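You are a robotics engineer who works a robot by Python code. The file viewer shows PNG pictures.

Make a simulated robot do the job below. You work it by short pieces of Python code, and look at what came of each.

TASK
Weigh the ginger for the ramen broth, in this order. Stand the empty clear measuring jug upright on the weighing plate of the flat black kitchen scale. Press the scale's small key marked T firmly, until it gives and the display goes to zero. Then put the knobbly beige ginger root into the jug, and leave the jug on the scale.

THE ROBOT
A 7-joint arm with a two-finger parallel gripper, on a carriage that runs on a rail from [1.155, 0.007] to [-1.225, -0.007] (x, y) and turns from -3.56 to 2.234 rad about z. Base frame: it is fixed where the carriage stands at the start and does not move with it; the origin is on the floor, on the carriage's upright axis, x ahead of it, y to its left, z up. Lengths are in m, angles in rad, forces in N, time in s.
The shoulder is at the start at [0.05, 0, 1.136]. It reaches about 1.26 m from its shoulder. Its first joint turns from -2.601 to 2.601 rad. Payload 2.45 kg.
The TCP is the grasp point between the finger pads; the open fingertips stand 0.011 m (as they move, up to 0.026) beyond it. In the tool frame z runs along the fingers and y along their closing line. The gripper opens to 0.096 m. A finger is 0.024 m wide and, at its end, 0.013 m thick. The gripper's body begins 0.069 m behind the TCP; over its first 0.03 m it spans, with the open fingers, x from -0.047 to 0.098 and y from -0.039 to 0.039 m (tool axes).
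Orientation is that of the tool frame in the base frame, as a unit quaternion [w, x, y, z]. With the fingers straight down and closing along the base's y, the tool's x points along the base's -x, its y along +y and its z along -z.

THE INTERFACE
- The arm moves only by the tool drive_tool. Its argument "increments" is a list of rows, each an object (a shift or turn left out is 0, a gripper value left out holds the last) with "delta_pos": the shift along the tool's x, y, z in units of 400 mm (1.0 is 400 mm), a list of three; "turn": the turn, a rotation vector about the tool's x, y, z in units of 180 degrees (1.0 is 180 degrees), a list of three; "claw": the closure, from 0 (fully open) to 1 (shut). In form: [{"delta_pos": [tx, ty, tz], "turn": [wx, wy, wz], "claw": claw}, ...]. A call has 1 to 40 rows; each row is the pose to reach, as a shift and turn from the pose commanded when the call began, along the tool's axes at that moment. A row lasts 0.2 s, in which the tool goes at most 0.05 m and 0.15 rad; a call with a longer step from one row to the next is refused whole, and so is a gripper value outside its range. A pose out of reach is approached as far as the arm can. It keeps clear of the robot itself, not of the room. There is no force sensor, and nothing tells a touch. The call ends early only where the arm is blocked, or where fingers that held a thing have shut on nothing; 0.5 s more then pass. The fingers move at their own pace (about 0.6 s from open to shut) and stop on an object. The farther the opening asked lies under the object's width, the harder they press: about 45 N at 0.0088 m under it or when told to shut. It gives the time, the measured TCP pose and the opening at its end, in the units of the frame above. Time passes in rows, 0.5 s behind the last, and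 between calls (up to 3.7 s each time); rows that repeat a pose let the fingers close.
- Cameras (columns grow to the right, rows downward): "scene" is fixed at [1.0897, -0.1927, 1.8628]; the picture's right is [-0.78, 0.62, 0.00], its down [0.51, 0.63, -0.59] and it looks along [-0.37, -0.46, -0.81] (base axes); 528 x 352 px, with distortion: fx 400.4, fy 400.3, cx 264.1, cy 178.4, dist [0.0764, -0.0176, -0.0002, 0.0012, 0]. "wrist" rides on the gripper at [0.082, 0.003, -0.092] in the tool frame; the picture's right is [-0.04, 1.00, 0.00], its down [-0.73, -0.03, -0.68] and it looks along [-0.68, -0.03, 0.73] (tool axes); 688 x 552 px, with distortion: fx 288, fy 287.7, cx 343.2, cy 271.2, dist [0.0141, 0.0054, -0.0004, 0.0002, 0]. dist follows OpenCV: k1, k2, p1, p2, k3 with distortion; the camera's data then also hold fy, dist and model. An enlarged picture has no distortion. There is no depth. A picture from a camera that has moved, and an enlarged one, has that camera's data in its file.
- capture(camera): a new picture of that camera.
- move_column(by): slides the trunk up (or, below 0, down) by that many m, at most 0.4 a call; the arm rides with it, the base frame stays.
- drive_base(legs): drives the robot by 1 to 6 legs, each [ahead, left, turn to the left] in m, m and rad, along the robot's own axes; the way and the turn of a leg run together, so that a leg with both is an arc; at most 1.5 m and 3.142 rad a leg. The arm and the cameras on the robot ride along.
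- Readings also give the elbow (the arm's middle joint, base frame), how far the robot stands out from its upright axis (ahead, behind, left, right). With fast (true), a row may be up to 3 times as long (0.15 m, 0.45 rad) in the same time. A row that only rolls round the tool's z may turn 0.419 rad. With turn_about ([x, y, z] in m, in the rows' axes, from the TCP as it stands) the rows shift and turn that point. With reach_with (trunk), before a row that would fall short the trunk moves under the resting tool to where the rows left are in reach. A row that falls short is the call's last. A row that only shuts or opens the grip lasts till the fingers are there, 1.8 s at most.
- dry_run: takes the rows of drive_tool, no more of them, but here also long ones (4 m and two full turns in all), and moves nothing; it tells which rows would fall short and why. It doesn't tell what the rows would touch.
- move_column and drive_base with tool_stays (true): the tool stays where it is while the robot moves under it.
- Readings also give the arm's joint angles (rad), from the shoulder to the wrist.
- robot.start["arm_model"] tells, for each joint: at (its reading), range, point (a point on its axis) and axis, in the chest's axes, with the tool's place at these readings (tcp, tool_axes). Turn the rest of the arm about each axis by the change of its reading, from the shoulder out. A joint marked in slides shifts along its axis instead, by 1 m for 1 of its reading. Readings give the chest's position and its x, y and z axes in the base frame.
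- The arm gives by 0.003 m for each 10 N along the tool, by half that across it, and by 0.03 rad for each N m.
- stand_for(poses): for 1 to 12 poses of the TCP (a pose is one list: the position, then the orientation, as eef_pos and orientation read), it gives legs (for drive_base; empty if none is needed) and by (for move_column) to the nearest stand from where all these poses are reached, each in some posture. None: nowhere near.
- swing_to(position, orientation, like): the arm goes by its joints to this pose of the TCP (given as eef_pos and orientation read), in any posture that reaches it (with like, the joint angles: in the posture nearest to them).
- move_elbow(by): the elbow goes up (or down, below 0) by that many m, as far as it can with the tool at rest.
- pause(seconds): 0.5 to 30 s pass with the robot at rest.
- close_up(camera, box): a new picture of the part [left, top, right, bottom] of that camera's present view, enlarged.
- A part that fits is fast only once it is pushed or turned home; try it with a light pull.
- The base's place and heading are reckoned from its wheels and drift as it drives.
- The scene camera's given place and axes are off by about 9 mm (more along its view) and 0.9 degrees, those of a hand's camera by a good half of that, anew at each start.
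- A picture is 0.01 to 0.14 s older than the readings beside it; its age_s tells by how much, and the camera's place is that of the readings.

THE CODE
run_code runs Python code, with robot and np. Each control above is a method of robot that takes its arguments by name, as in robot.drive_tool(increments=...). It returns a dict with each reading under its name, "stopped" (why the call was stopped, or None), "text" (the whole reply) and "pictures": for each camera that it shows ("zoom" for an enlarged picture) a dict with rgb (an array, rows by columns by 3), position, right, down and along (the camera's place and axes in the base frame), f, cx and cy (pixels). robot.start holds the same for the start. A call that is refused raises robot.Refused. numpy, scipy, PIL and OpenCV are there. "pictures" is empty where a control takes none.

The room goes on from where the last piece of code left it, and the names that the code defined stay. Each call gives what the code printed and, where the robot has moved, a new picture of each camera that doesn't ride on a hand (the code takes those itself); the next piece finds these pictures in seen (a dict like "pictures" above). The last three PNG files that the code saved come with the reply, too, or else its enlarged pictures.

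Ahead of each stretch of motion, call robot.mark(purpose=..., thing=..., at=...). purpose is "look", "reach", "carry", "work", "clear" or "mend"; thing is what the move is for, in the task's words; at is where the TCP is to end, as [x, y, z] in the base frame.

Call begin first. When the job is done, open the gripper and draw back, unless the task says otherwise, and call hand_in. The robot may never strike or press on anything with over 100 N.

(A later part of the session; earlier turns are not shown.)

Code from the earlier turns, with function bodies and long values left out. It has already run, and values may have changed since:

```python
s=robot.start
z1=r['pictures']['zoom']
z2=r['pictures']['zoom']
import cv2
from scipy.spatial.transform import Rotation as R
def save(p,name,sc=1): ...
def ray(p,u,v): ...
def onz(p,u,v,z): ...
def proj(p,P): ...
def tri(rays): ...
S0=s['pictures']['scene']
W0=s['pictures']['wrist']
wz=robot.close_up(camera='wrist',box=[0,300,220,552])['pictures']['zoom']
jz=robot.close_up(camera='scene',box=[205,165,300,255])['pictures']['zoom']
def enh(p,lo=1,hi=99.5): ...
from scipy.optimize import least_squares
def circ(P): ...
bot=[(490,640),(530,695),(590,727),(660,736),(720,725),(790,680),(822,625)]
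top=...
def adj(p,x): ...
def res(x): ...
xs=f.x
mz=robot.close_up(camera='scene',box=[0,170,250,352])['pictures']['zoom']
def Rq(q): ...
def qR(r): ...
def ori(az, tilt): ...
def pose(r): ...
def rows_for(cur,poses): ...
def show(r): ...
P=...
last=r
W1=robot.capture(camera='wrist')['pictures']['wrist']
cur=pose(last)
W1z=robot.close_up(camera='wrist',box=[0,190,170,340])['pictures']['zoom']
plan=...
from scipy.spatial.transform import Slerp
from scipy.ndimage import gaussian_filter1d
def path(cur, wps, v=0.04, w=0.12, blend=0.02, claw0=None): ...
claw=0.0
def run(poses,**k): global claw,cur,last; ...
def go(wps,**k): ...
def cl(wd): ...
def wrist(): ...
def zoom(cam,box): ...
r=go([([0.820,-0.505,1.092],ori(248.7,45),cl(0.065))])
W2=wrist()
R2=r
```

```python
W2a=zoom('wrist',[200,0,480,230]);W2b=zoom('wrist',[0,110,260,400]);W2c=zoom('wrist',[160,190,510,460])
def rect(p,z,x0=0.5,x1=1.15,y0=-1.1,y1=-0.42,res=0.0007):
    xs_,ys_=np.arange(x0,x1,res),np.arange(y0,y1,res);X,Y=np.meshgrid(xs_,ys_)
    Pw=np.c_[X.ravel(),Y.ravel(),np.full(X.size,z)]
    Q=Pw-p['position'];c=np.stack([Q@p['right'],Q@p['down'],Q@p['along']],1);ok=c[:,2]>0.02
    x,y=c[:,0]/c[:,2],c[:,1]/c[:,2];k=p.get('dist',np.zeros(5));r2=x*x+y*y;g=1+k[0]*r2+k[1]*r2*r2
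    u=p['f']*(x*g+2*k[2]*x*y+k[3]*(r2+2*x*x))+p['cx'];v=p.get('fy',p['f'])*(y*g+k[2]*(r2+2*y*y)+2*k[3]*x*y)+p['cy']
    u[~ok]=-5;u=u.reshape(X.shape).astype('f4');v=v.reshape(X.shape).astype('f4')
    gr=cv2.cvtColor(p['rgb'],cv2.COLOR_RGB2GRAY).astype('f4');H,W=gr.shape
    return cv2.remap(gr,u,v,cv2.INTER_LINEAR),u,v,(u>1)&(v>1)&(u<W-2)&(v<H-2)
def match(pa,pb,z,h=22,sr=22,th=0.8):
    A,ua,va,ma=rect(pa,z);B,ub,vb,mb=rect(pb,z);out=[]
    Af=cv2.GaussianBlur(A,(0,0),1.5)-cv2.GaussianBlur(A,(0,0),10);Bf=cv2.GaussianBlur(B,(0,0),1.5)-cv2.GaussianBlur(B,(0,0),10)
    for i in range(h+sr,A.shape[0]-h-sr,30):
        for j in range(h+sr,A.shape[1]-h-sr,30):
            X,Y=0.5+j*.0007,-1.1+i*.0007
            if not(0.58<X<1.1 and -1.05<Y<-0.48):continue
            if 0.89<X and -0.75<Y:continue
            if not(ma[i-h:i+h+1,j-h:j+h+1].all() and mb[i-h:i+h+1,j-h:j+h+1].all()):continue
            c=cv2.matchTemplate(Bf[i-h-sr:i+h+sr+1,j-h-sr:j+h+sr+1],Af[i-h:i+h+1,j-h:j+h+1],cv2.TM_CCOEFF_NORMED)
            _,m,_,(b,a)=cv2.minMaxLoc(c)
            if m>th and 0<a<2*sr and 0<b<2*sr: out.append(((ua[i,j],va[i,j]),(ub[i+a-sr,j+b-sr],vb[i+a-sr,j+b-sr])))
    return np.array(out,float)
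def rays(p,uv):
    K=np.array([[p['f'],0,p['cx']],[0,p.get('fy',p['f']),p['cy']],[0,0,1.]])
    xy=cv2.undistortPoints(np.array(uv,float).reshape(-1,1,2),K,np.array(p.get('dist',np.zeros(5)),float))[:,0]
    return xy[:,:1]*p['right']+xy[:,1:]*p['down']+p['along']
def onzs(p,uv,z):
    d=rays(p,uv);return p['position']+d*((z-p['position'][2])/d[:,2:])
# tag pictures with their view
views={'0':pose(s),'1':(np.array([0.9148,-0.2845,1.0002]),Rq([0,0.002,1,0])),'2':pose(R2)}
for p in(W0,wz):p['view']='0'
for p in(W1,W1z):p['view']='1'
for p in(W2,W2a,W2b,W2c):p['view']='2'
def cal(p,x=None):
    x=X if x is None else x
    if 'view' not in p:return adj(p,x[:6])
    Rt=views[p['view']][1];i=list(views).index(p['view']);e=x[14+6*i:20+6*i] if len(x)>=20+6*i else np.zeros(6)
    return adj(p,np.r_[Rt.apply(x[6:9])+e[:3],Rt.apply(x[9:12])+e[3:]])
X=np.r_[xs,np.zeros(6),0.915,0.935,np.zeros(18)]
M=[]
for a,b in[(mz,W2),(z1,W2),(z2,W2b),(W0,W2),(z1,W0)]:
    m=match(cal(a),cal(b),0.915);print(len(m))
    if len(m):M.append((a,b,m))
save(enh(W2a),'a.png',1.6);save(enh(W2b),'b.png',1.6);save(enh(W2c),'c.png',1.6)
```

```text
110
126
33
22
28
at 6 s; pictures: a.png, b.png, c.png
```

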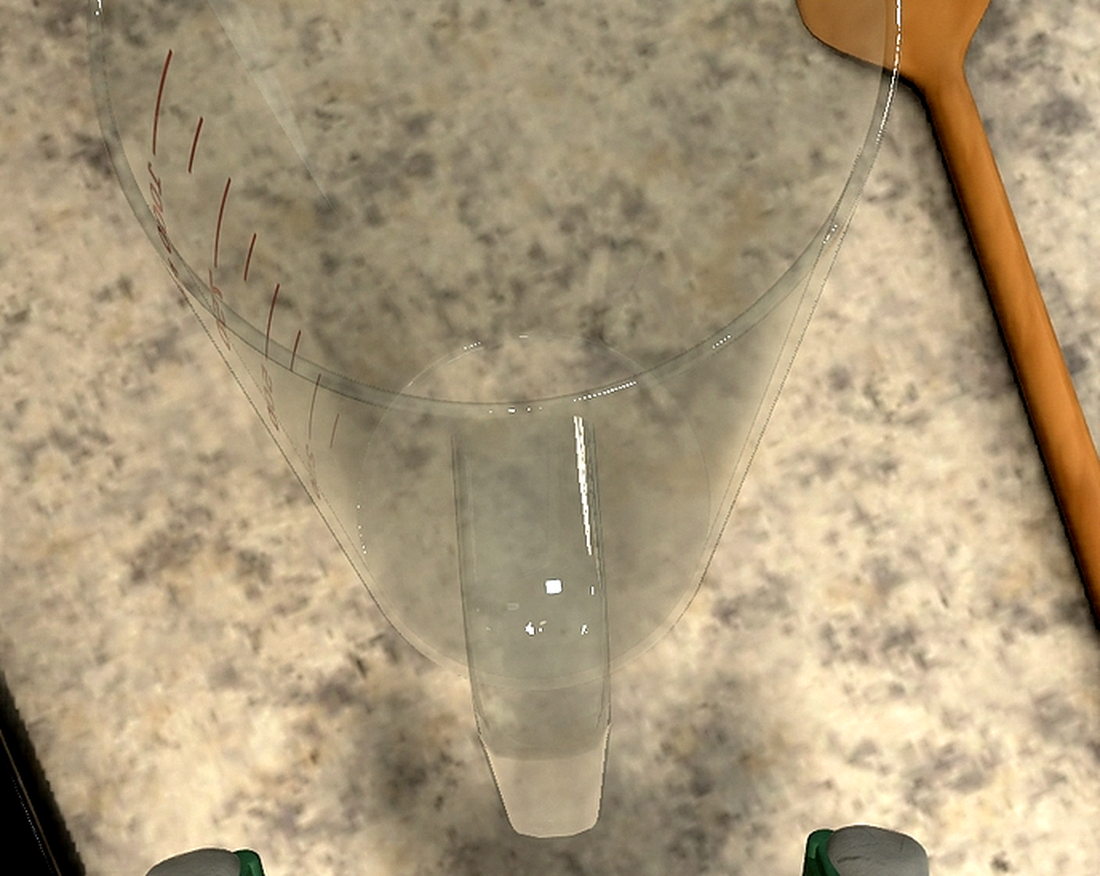

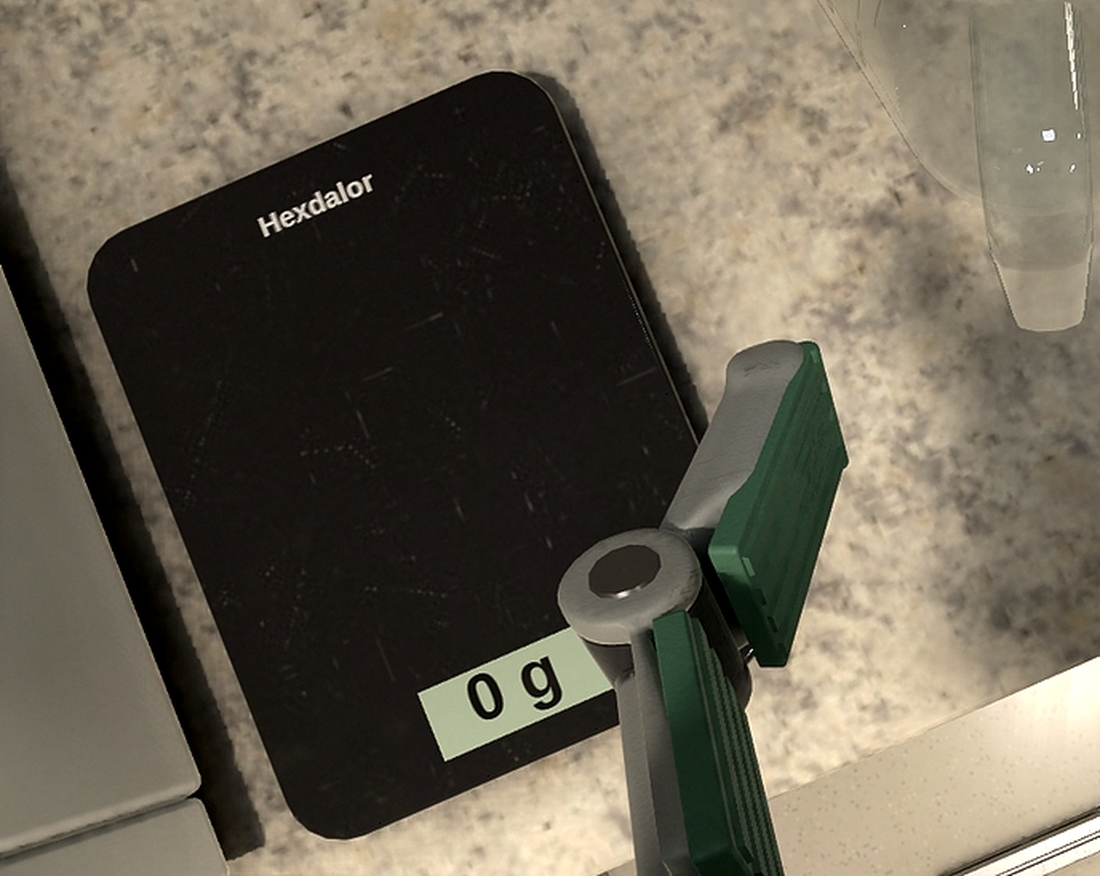

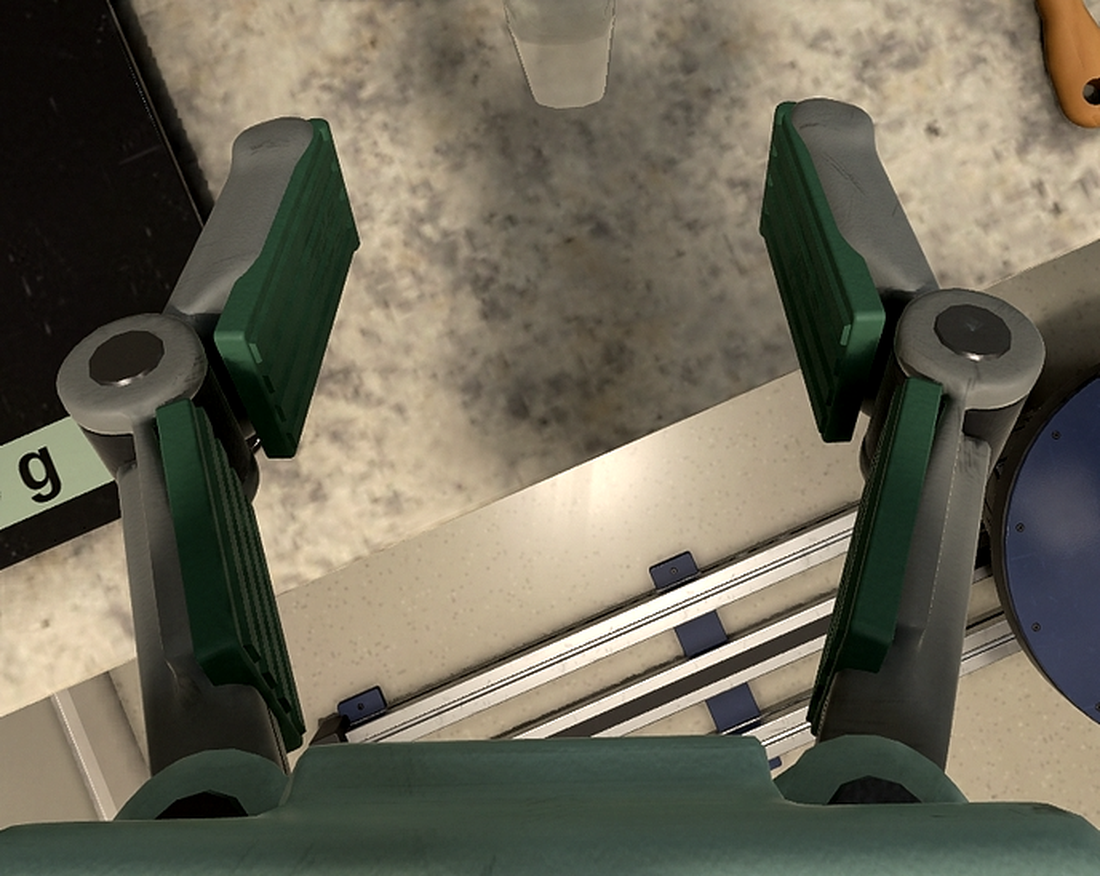

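```python
sz=zoom('scene',[165,275,253,335]);save(enh(sz),'a.png',2.5)
sym=np.array([[328,121,777,104],[359,245,760,230],[243,335,855,312],[295,456,824,441],[126,357,972,329],[301,747,757,738]])/1.6
# points on the scale's top: lists of (pic,u,v)
SP=[[(W2b,418/1.6,693/1.6),(W1z,295,507),(z2,280,260)],[(W2b,445/1.6,761/1.6),(W1z,389,504),(z2,298,284.5)],[(W1z,103,338),(z2,338.5,216.5)],[(W1z,213,334),(z2,356,239.5)],[(W2b,316/1.6,205/1.6),(wz,362/1.6,492/1.6),(z2,208,97)]]
def toolray(p,x,uv):
    q=cal(p,np.r_[x[:14],np.zeros(len(x)-14)]);P0,Rt=views[p['view']]
    return Rt.inv().apply(q['position']-P0),Rt.inv().apply(rays(q,uv))
def fing(x):
    o,dl=toolray(W2c,x,sym[:,:2]);o,dr=toolray(W2c,x,sym[:,2:]);hw=np.array([.0325]*4+[.0435,.017])[:,None]
    return o+dl*((-hw-o[1])/dl[:,1:2]),o+dr*((hw-o[1])/dr[:,1:2])
def res(x):
    o=[x[:3]/0.009,x[3:6]/0.007,x[6:9]/0.006,x[9:12]/0.0035]
    e=x[14:].reshape(-1,6);o+=[e[:,:3].ravel()/0.0015,e[:,3:].ravel()/0.0008]
    for a,b,m in M:
        d=(onzs(cal(a,x),m[:,0],x[12])-onzs(cal(b,x),m[:,1],x[12]))[:,:2].ravel()/0.001
        o.append(np.sign(d)*np.sqrt(np.log1p(d*d)))
    for L in SP:
        Q=np.array([onzs(cal(p,x),[[u,v]],x[13])[0] for p,u,v in L]);o.append((Q-Q.mean(0))[:,:2].ravel()/0.0008)
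    l,r_=fing(x);o.append((l-r_)[:,[0,2]].ravel()/0.001)
    m_=(l+r_)/2;o.append(np.array([m_[0,0]+m_[1,0],m_[2,0]+m_[3,0]])/0.003)
    return np.concatenate(o)
f=least_squares(res,X,x_scale=0.001);X=f.x;print(X[:14].round(4),f.cost);print(X[14:].reshape(-1,6).round(4))
print(np.hstack(fing(X)).round(4))
for a,b,m in M: print(np.median(np.abs(onzs(cal(a),m[:,0],X[12])-onzs(cal(b),m[:,1],X[12])),0).round(4))
for L in SP: print(tri([ray(cal(p),u,v) for p,u,v in L]))
zc=X[12]
print('T',tri([ray(cal(W1z),48,255),ray(cal(z2),372,207)]))
print('tip',tri([ray(cal(wz),345/1.6,292/1.6),ray(cal(jz),768/2.5,822/2.5),ray(cal(W2a),555/1.6,825/1.6)]))
print('bot',circ(onzs(cal(jz),np.array(bot)/2.5,zc+.002)),circ(onzs(cal(W2a),np.array([(385,615),(420,653),(470,680),(540,690),(610,675),(670,635),(700,585)])/1.6,zc+.002)))
topw=np.array([(90,20),(100,130),(135,230),(200,315),(300,378),(400,408),(512,415),(620,395),(725,347),(835,240),(885,130),(902,20)])/1.6
for h in(0.135,0.14,0.145,0.15):print(h,circ(onzs(cal(jz),np.array(top)/2.5,zc+h)),circ(onzs(cal(W2a),topw,zc+h)),onz(cal(jz),560/2.5,72/2.5,zc+h).round(4),onz(cal(W2a),524/1.6,425/1.6,zc+h-.004).round(4))
```

```text
[-3.300e-03  2.900e-03  4.000e-04 -3.400e-03 -5.700e-03  7.400e-03
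 -5.000e-03 -4.000e-03 -2.900e-03  2.600e-03  2.000e-03  2.000e-04
  9.133e-01  9.320e-01] 57.13092246680371
[[ 0.0016  0.0002  0.0012  0.0002 -0.0001 -0.    ]
 [-0.      0.0002 -0.0002 -0.0001 -0.0001 -0.0002]
 [ 0.0013  0.001  -0.001  -0.0001  0.0002  0.0001]]
[[ 0.0091 -0.0325  0.0225  0.0094  0.0325  0.0226]
 [-0.0143 -0.0325  0.0218 -0.0145  0.0325  0.0227]
 [ 0.0114 -0.0325 -0.022   0.0136  0.0325 -0.0232]
 [-0.0111 -0.0325 -0.0217 -0.0082  0.0325 -0.0235]
 [ 0.0126 -0.0435 -0.0257  0.0139  0.0435 -0.0263]
 [ 0.0116 -0.017  -0.0641  0.0082  0.017  -0.0628]]
[0.0002 0.0003 0.    ]
[0.0002 0.0003 0.    ]
[0.0002 0.0002 0.    ]
[0.0003 0.0003 0.    ]
[0.0002 0.0002 0.    ]
(array([ 1.03692084, -0.53007703,  0.93169708]), [np.float64(0.0003035305740437206), np.float64(0.0006015967815564949), np.float64(0.00035247065050377397)])
(array([ 1.03624775, -0.50538702,  0.93201266]), [np.float64(0.0011223435826210409), np.float64(0.0004649793216556975), np.float64(0.0010565351769451774)])
(array([ 0.97849487, -0.53051877,  0.93134416]), [np.float64(0.00027449902860094674), np.float64(0.0002744990286010881)])
(array([ 0.97789581, -0.50550835,  0.93200039]), [np.float64(0.0006141897066018031), np.float64(0.0006141897066016468)])
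(array([ 1.00872598, -0.69327571,  0.93188754]), [np.float64(0.00012290123873204224), np.float64(0.0004248542709643357), np.float64(0.00042345559050758027)])
T (array([ 0.95273466, -0.51801524,  0.93500154]), [np.float64(0.0001941523105756921), np.float64(0.00019415231057560097)])
tip (array([ 0.80024292, -0.55880397,  0.94239545]), [np.float64(0.001978827330406443), np.float64(0.0014734464710126516), np.float64(0.0005502495925031011)])
bot (array([ 0.7712834 , -0.64525981]), np.float64(0.04866673771858111)) (array([ 0.77014956, -0.64577215]), np.float64(0.049767224599427694))
0.135 (array([ 0.76642346, -0.65165534]), np.float64(0.06020545218341471)) (array([ 0.76769589, -0.65411955]), np.float64(0.06283210504033293)) [ 0.7418 -0.7185  1.0483] [ 0.7871 -0.5958  1.0443]
0.14 (array([ 0.7683698 , -0.64889809]), np.float64(0.0598391720316928)) (array([ 0.76921746, -0.64946581]), np.float64(0.060941218944874496)) [ 0.7439 -0.7154  1.0533] [ 0.7881 -0.593   1.0493]
0.145 (array([ 0.77031614, -0.64614084]), np.float64(0.05947289187997051)) (array([ 0.77073904, -0.64481207]), np.float64(0.05905033284943115)) [ 0.746  -0.7122  1.0583] [ 0.789  -0.5902  1.0543]
0.15 (array([ 0.77226248, -0.64338359]), np.float64(0.059106611728229064)) (array([ 0.77226061, -0.64015834]), np.float64(0.057159446753979146)) [ 0.7481 -0.709   1.0633] [ 0.7899 -0.5873  1.0593]
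at 6 s; pictures: a.png
```

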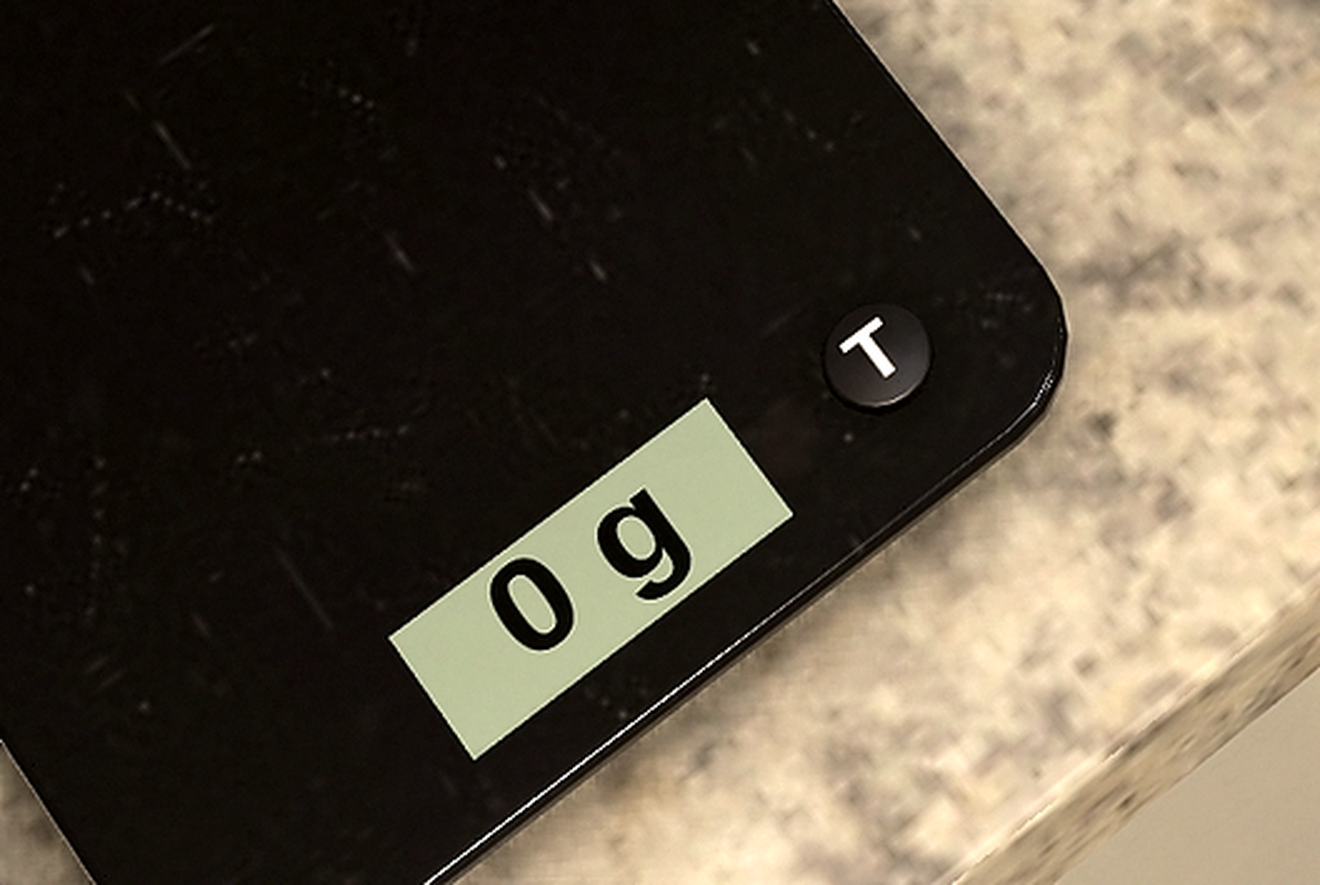

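```python
JC=np.array([0.7705,-0.6455,zc]);ha=np.radians(71);hd=np.array([np.cos(ha),np.sin(ha),0]);hn=np.array([-hd[1],hd[0],0])
for u,v in[(345,300),(290,400),(225,510),(165,610),(120,675),(70,710),(5,730)]:
    o,d=ray(cal(wz),u/1.6,v/1.6);Q=o+d*((JC-o)@hn)/(d@hn);print(round((Q-JC)@hd,4),round(Q[2],4))
for (u,v,z) in[(455,440,1.048),(597,430,1.048),(467,620,1.043),(608,620,1.043),(480,735,1.02),(610,725,1.02),(548,760,1.02),(513,828,.944),(598,824,.944)]:
    Q=onz(cal(W2a),u/1.6,v/1.6,z);print(round((Q-JC)@hd,4),round((Q-JC)@hn,4),z)
for n,uv in dict(back=(300,150),left=(150,460),right=(620,250),front=(480,778)).items():print(n,onz(cal(W2b),uv[0]/1.6,uv[1]/1.6,X[13]).round(4))
print('mw',onz(cal(W2b),100/1.6,520/1.6,.925).round(3),onz(cal(W2b),228/1.6,870/1.6,.925).round(3),onz(cal(S0),345/2.5,795/2.5,1.19))
```

```text
0.0909 0.9452
0.0933 0.9741
0.0946 1.0017
0.0955 1.0237
0.0948 1.0367
0.0896 1.0435
0.0799 1.0475
0.056 -0.0102 1.048
0.0563 0.0115 1.048
0.0817 -0.0106 1.043
0.0835 0.0113 1.043
0.0928 -0.0115 1.02
0.0928 0.0114 1.02
0.0981 0.0001 1.02
0.0925 -0.0104 0.944
0.093 0.0103 0.944
back [ 1.007  -0.7127  0.932 ]
left [ 1.091  -0.6361  0.932 ]
right [ 0.9209 -0.6387  0.932 ]
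front [ 1.0278 -0.497   0.932 ]
mw [ 1.121 -0.627  0.925] [ 1.122 -0.502  0.925] [ 1.11768082 -0.49396483  1.19      ]
at 6 s; pictures: none, as the robot has not moved
```

```python
G=JC+0.092*hd;G[2]=1.031;RG=ori(251,45);print(G)
robot.mark(purpose='reach',thing='clear measuring jug',at=G.round(4).tolist())
cur=(cur[0]+np.array([.001,-.0008,.0006]),cur[1])
ps=path(cur,[(G,RG,cl(0.05))],v=0.03,claw0=claw);ps.append((G,RG,1.0))
r=run(ps);R3=r
W3=wrist();views['3']=pose(r);W3['view']='3';save(enh(W3),'w.png',1.8)
j3=zoom('scene',[205,165,300,255]);save(enh(j3),'a.png',2)
```

```text
[ 0.80045227 -0.55851229  1.031     ]
{'stopped': None, 't': 7.7, 'eef_pos': [0.799, -0.5584, 1.031], 'orientation': [-0.312, -0.538, 0.751, -0.221], 'gripper_width': 0.0211, 'joint angles': [0.714, 1.646, 0.087, 0.087, -0.735, -1.36, -1.908], 'robot x, y, heading': [0.3216, 0.0002, 0.005], 'chest position': [0.321, 0.0015, 1.1357]}
err [-0.0015  0.0001  0.    ] [-0.0009 -0.0006 -0.0045]
at 8 s; pictures: scene, w.png, a.png
```

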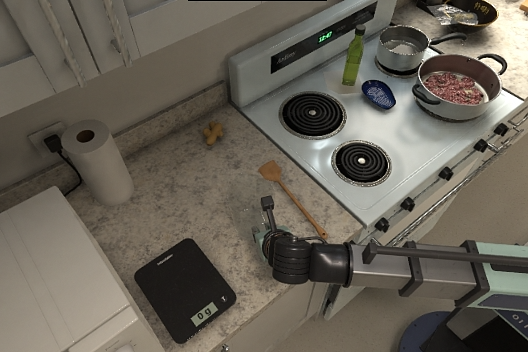

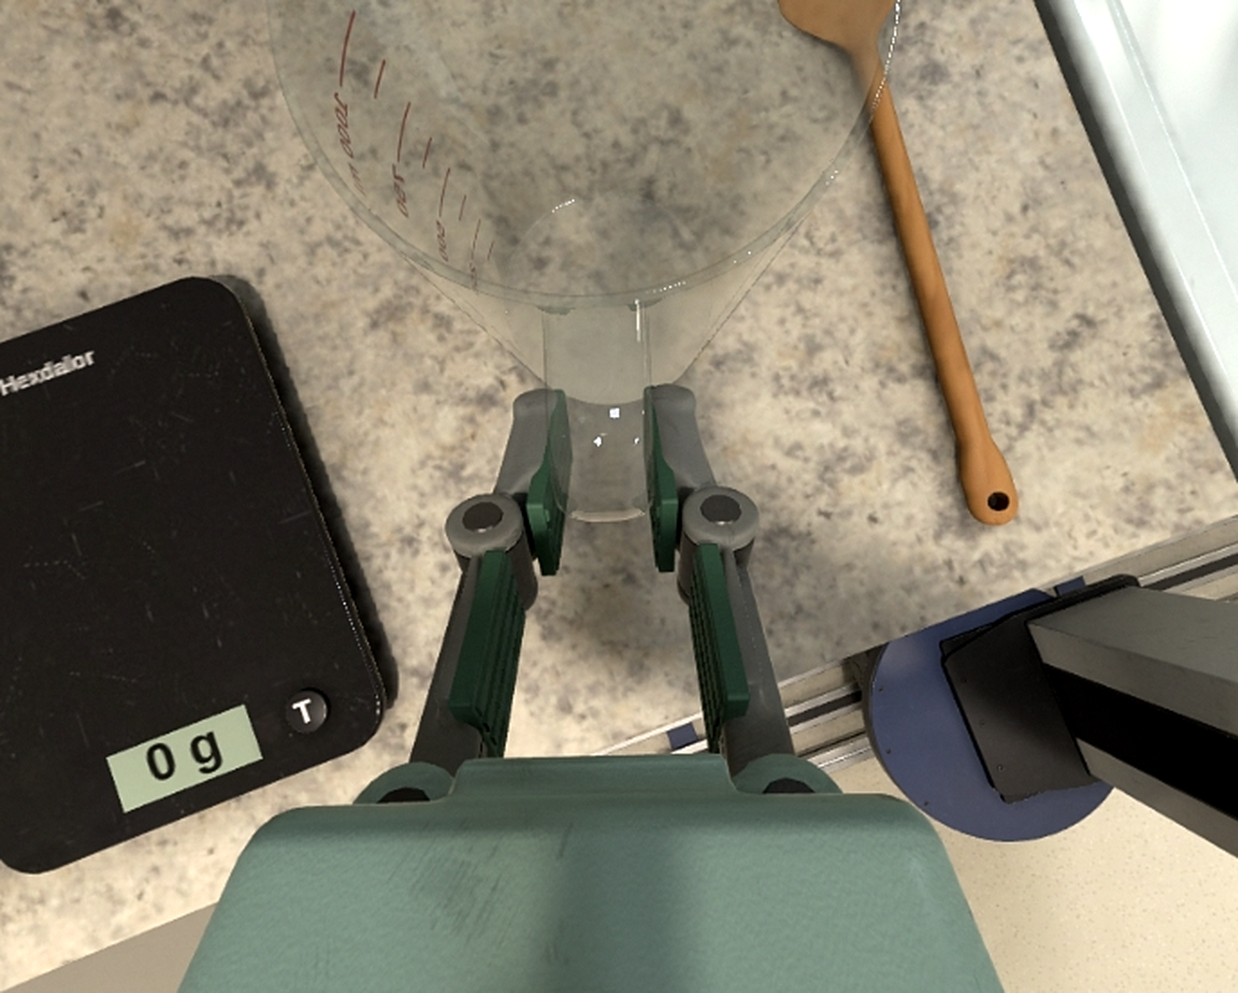

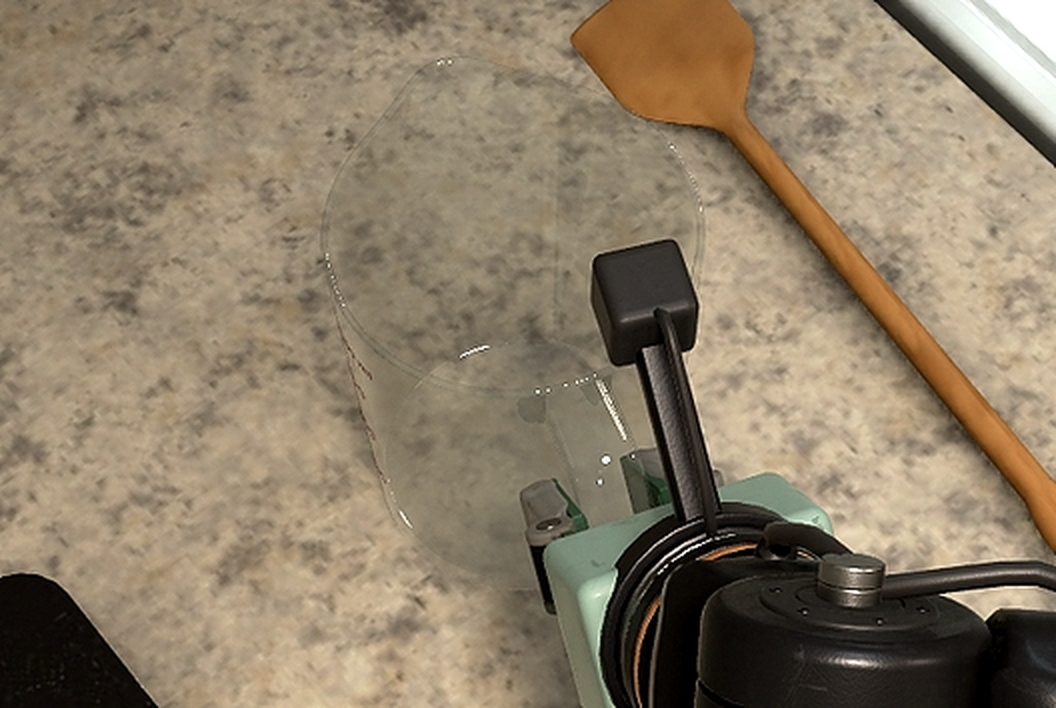

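```python
hb=np.radians(76);hd2=np.array([np.cos(hb),np.sin(hb),0]);RP=ori(256,45)
JP=np.array([1.006,-0.620,X[13]]);GP=JP+0.092*hd2;GP[2]=G[2]+X[13]-zc;print(GP)
robot.mark(purpose='carry',thing='clear measuring jug',at=GP.round(4).tolist())
r=go([(G+[0.005,0,0.065],RG,1.0),(GP+[-0.01,0,0.048],RP,1.0),(GP+[0,0,0.016],RP,1.0)],v=0.035,blend=0.015);R4=r
W4=wrist();views['4']=pose(r);W4['view']='4';save(enh(W4),'w.png',1.8)
j4=zoom('scene',[120,210,250,345]);save(enh(j4),'a.png',2.4)
```

```text
[ 1.02825681 -0.53073279  1.04963085]
{'stopped': None, 't': 10.5, 'eef_pos': [1.0265, -0.5296, 1.0643], 'orientation': [-0.301, -0.57, 0.726, -0.237], 'gripper_width': 0.0211, 'joint angles': [0.503, 1.674, 0.168, 0.168, -0.759, -1.459, -1.829], 'robot x, y, heading': [0.3216, 0.0002, 0.005], 'chest position': [0.321, 0.0015, 1.1357]}
err [-0.0018  0.0011 -0.0013] [ 0.0044  0.0014 -0.003 ]
at 11 s; pictures: scene, w.png, a.png
```

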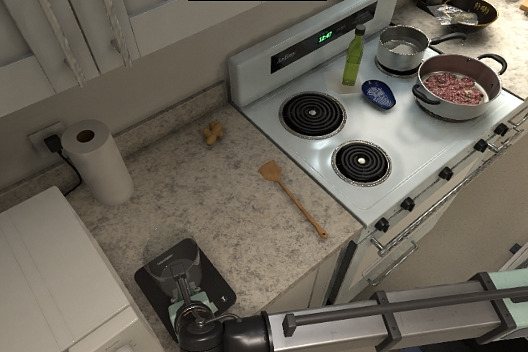

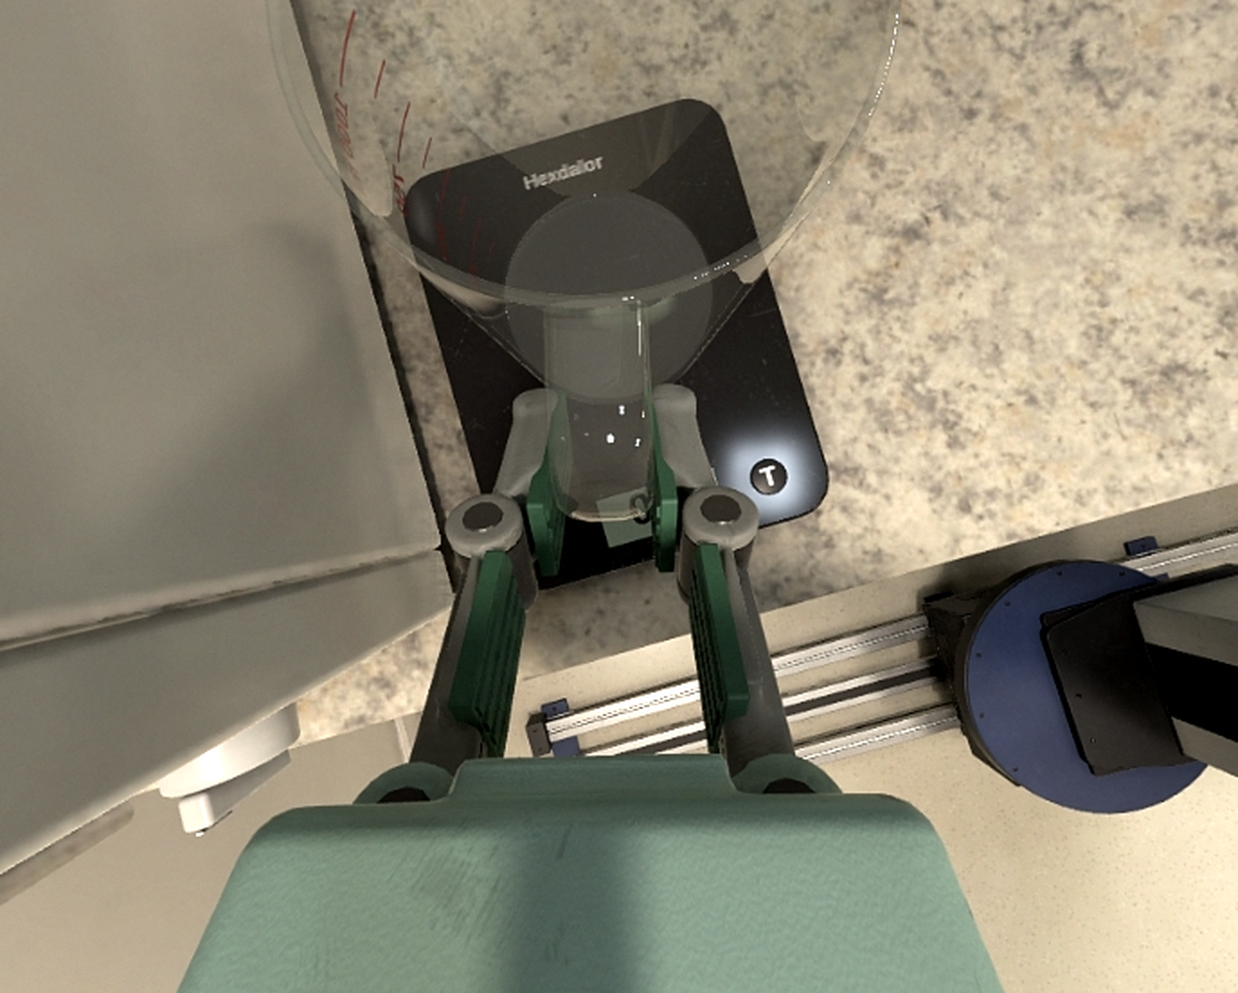

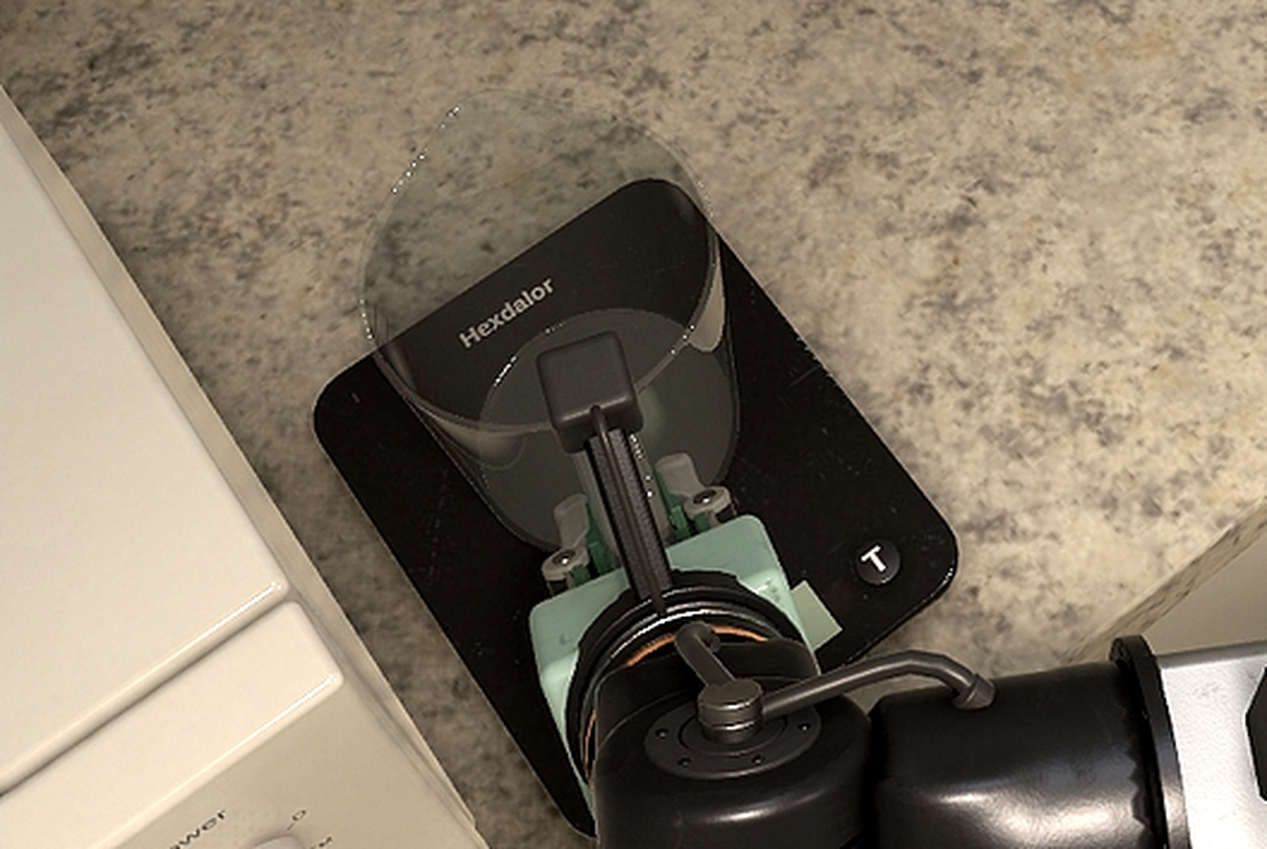

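```python
r=go([(GP+[0.001,-0.001,0.0005],RP,1.0)],v=0.012);R5=r
W5=wrist();views['5']=pose(r);W5['view']='5';save(enh(W5),'w.png',1.5)
save(enh(zoom('wrist',[280,230,470,340])),'a.png',1.2)
```

```text
{'stopped': None, 't': 12.3, 'eef_pos': [1.0264, -0.5303, 1.0494], 'orientation': [-0.301, -0.569, 0.728, -0.235], 'gripper_width': 0.0211, 'joint angles': [0.504, 1.655, 0.168, 0.168, -0.759, -1.445, -1.817], 'robot x, y, heading': [0.3216, 0.0002, 0.005], 'chest position': [0.321, 0.0015, 1.1357]}
err [-0.0029  0.0014 -0.0007] [-0.0001 -0.0016 -0.0004]
at 12 s; pictures: scene, w.png, a.png
```

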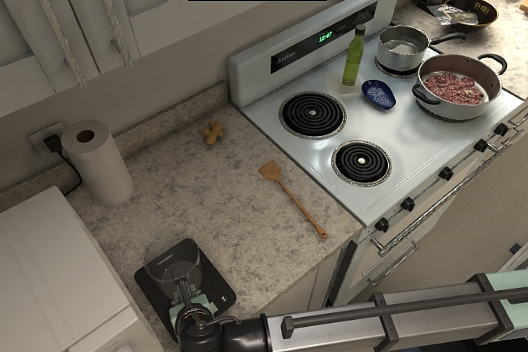

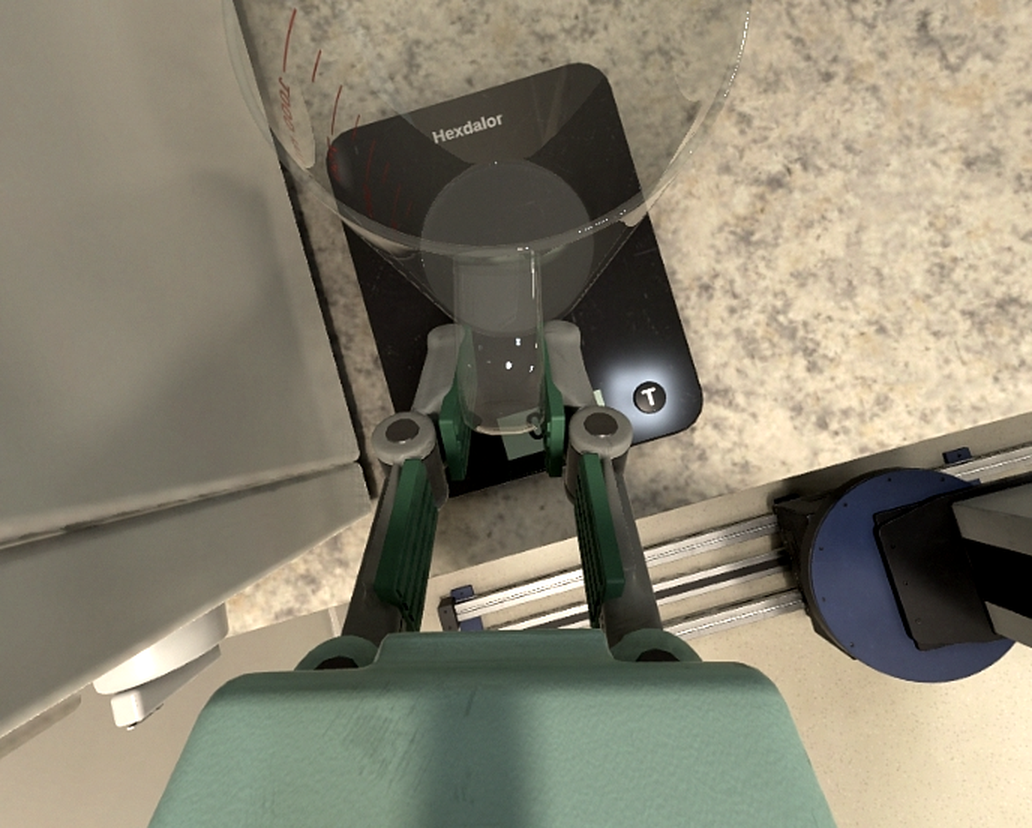

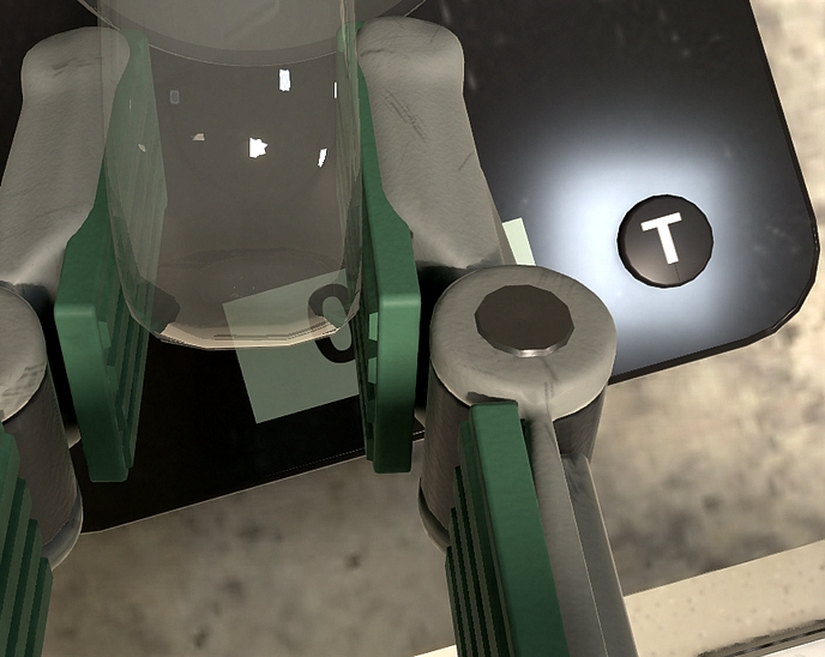

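```python
print(tri([ray(cal(W1z),48,255),ray(cal(z2),372,207),ray(cal(W3),304/1.8,712/1.8),ray(cal(W4),769/1.8,476/1.8),ray(cal(W5),650/1.5,397/1.5)]))
for p,u,v in[(W3,304/1.8,712/1.8),(W4,769/1.8,476/1.8),(W5,650/1.5,397/1.5)]:print(onz(cal(p),u,v,.935).round(4))
K=np.array([0.9527,-0.518,0.935]);RK=ori(252,28);tipo=np.array([-0.010,0,0.026]);PK=K-RK.apply(tipo);print(PK)
cur=(cur[0]+[-0.002,0.001,-0.0008],cur[1])
p0=cur[0]+[0,0,-0.0012]
robot.mark(purpose='clear',thing='clear measuring jug',at=(p0+0.05*hd2).round(4).tolist())
ps=[(p0,RP,1.0),(p0,RP,cl(0.048))]+path((p0,RP),[(p0+0.052*hd2+[0,0,0.004],RP,cl(0.048))],claw0=cl(0.048),v=0.035)
r=run(ps)
W6=wrist();views['6']=pose(r);W6['view']='6';save(enh(W6),'w.png',1.5)
```

```text
(array([ 0.95418727, -0.51899028,  0.93426819]), [np.float64(0.0006927533657561775), np.float64(0.0018099832279676576), np.float64(0.0011432141315964868), np.float64(0.0014431251294107705), np.float64(0.0008362773693699652)])
[ 0.9548 -0.5184  0.935 ]
[ 0.9553 -0.5202  0.935 ]
[ 0.9553 -0.5189  0.935 ]
[ 0.95374348 -0.51478849  0.96265135]
{'stopped': None, 't': 14.4, 'eef_pos': [1.0399, -0.4827, 1.0535], 'orientation': [-0.302, -0.57, 0.727, -0.237], 'gripper_width': 0.0484, 'joint angles': [0.442, 1.66, 0.162, 0.162, -0.77, -1.492, -1.777], 'robot x, y, heading': [0.3216, 0.0002, 0.005], 'chest position': [0.321, 0.0016, 1.1357]}
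err [ 0.0001 -0.0024  0.0014] [ 0.0027  0.0023 -0.0023]
at 14 s; pictures: scene, w.png
```

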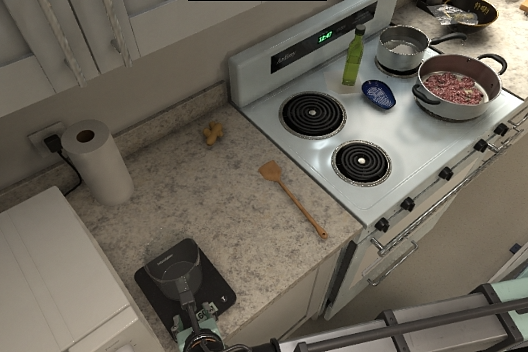

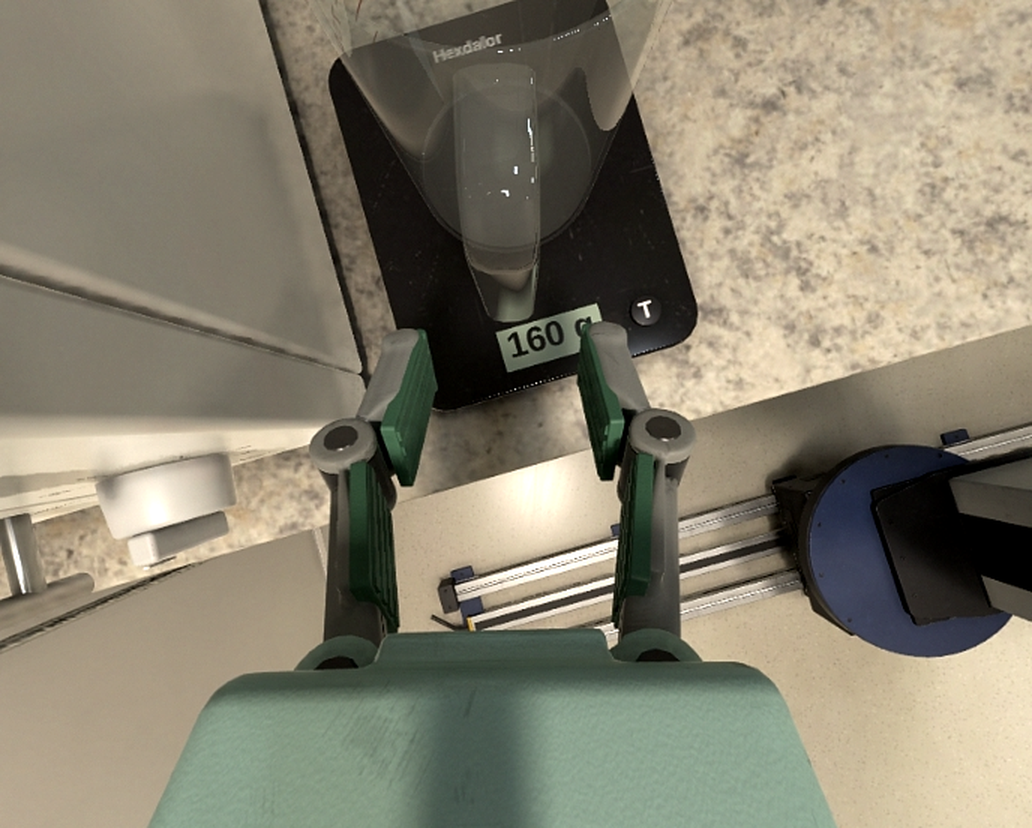

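```python
K=np.array([0.9547,-0.5187,0.9348]);PK=K-RK.apply(tipo)
robot.mark(purpose='reach',thing='key marked T',at=PK.round(4).tolist())
r=go([([0.975,-0.475,1.035],ori(254,37),0.9),(PK+[0,0,0.016],RK,1.0)],v=0.035,blend=0.015)
W7=wrist();views['7']=pose(r);W7['view']='7';save(enh(W7),'w.png',1.5)
W7z=zoom('wrist',[270,170,410,290]);W7z['view']='7';save(enh(W7z),'a.png',1.5)
k7=zoom('scene',[150,235,282,335]);save(enh(k7),'b.png',2.2)
```

```text
{'stopped': None, 't': 16.1, 'eef_pos': [0.9565, -0.5151, 0.9796], 'orientation': [-0.196, -0.57, 0.785, -0.142], 'gripper_width': 0.0001, 'joint angles': [0.599, 1.616, 0.143, 0.143, -0.469, -1.48, -1.845], 'robot x, y, heading': [0.3216, 0.0002, 0.005], 'chest position': [0.321, 0.0015, 1.1357]}
err [0.0008 0.0004 0.0011] [-0.0008  0.0003  0.0004]
at 16 s; pictures: scene, w.png, a.png, b.png
```

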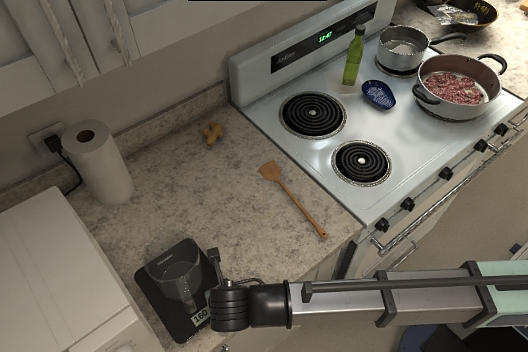

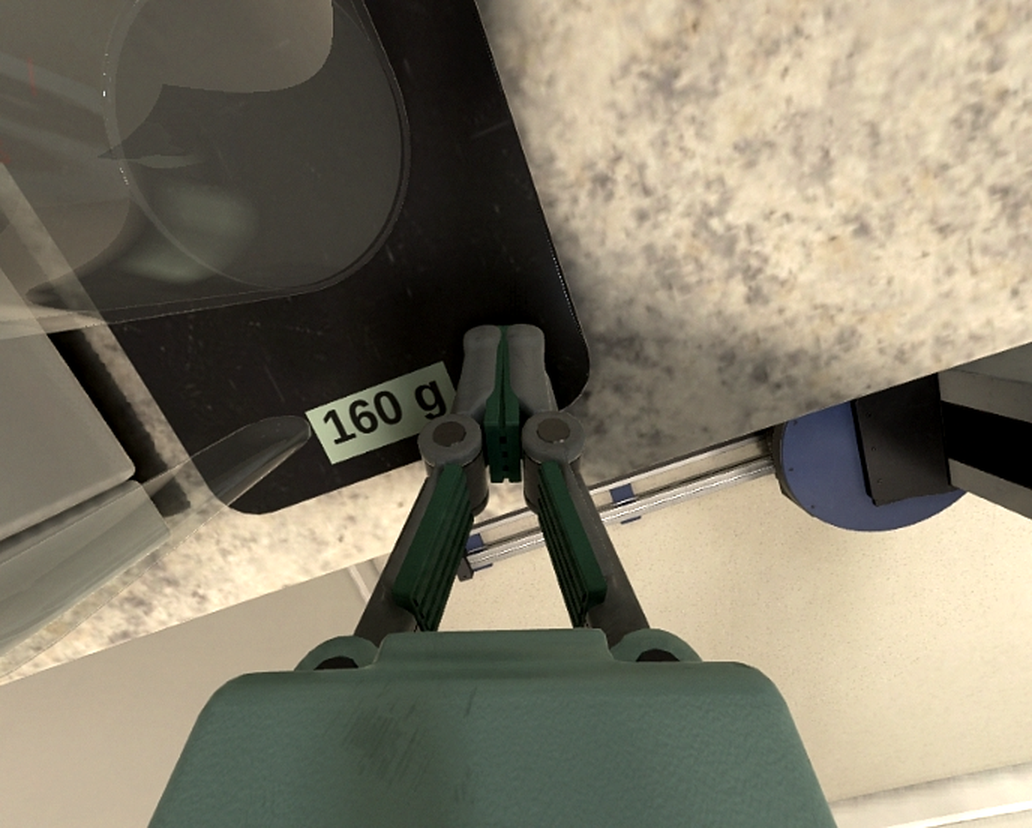

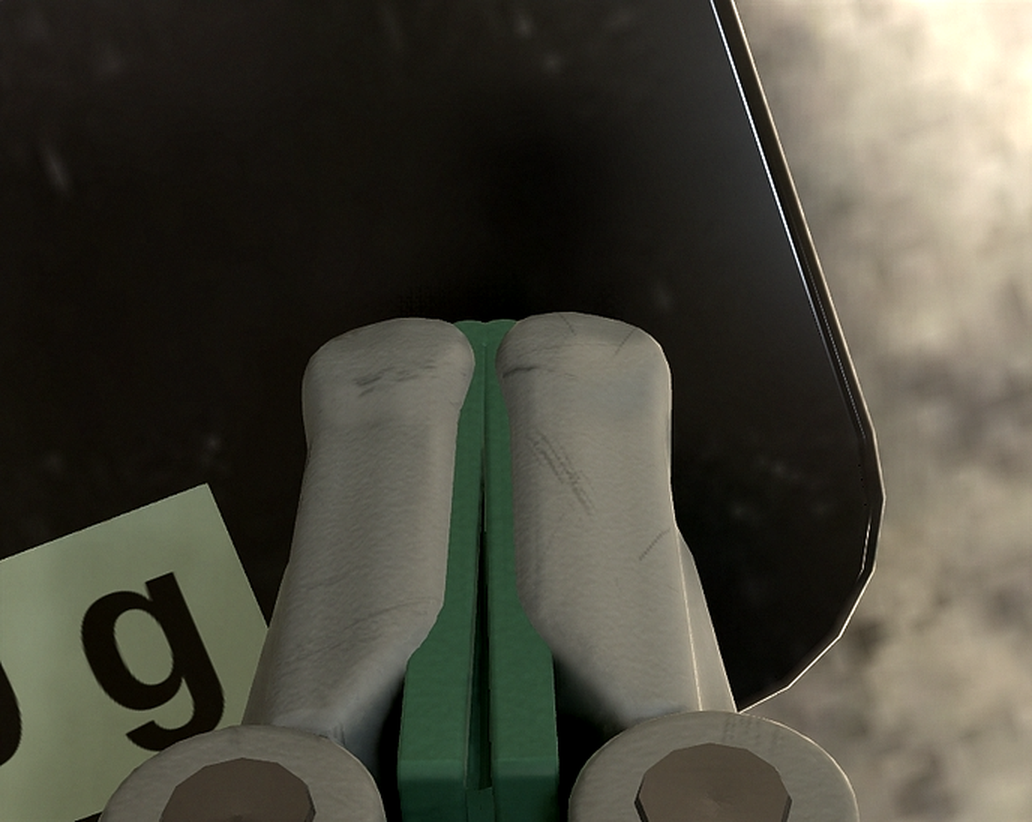

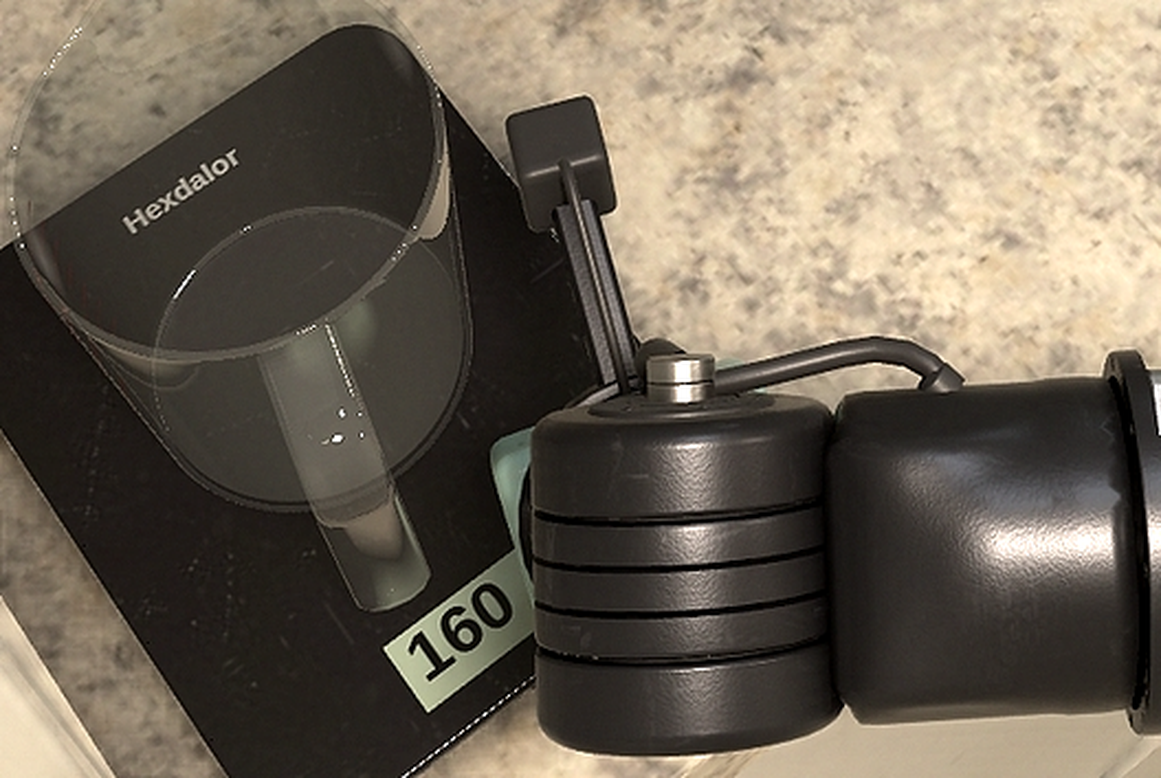

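```python
c1=onz(cal(W7z),207/1.5,484/1.5,X[13]);c2=onz(cal(W7),304.5/1.5,412/1.5,X[13]);print(c1,c2,np.linalg.norm(c1-c2))
Kn=c1+np.array([0.95273-0.9785,-0.5180+0.5305,0.003]);print(Kn)
assert np.linalg.norm(Kn-K)<0.004
off=pose(last)[0]-cur[0]
PK=(Kn+K)/2-RK.apply(tipo)-off*0.7
robot.mark(purpose='work',thing='key marked T',at=(PK+[0,0,-0.005]).round(4).tolist())
r=run([(PK+[0,0,d],RK,1.0) for d in(0.010,0.004,0.0,-0.003,-0.005)])
W8=wrist();views['8']=pose(r);W8['view']='8';save(enh(W8),'w.png',1.5)
```

```text
[ 0.97901659 -0.52858904  0.93197103] [ 1.03930771 -0.52834844  0.93197103] 0.060291604270618124
[ 0.95324659 -0.51608904  0.93497103]
{'stopped': None, 't': 17.2, 'eef_pos': [0.9554, -0.5152, 0.9615], 'orientation': [-0.196, -0.57, 0.785, -0.143], 'gripper_width': 0.0001, 'joint angles': [0.597, 1.592, 0.143, 0.143, -0.473, -1.459, -1.833], 'robot x, y, heading': [0.3215, 0.0002, 0.005], 'chest position': [0.3209, 0.0024, 1.1363]}
err [ 0.0009 -0.0007  0.0048] [0.0008 0.0014 0.0008]
at 17 s; pictures: scene, w.png
```

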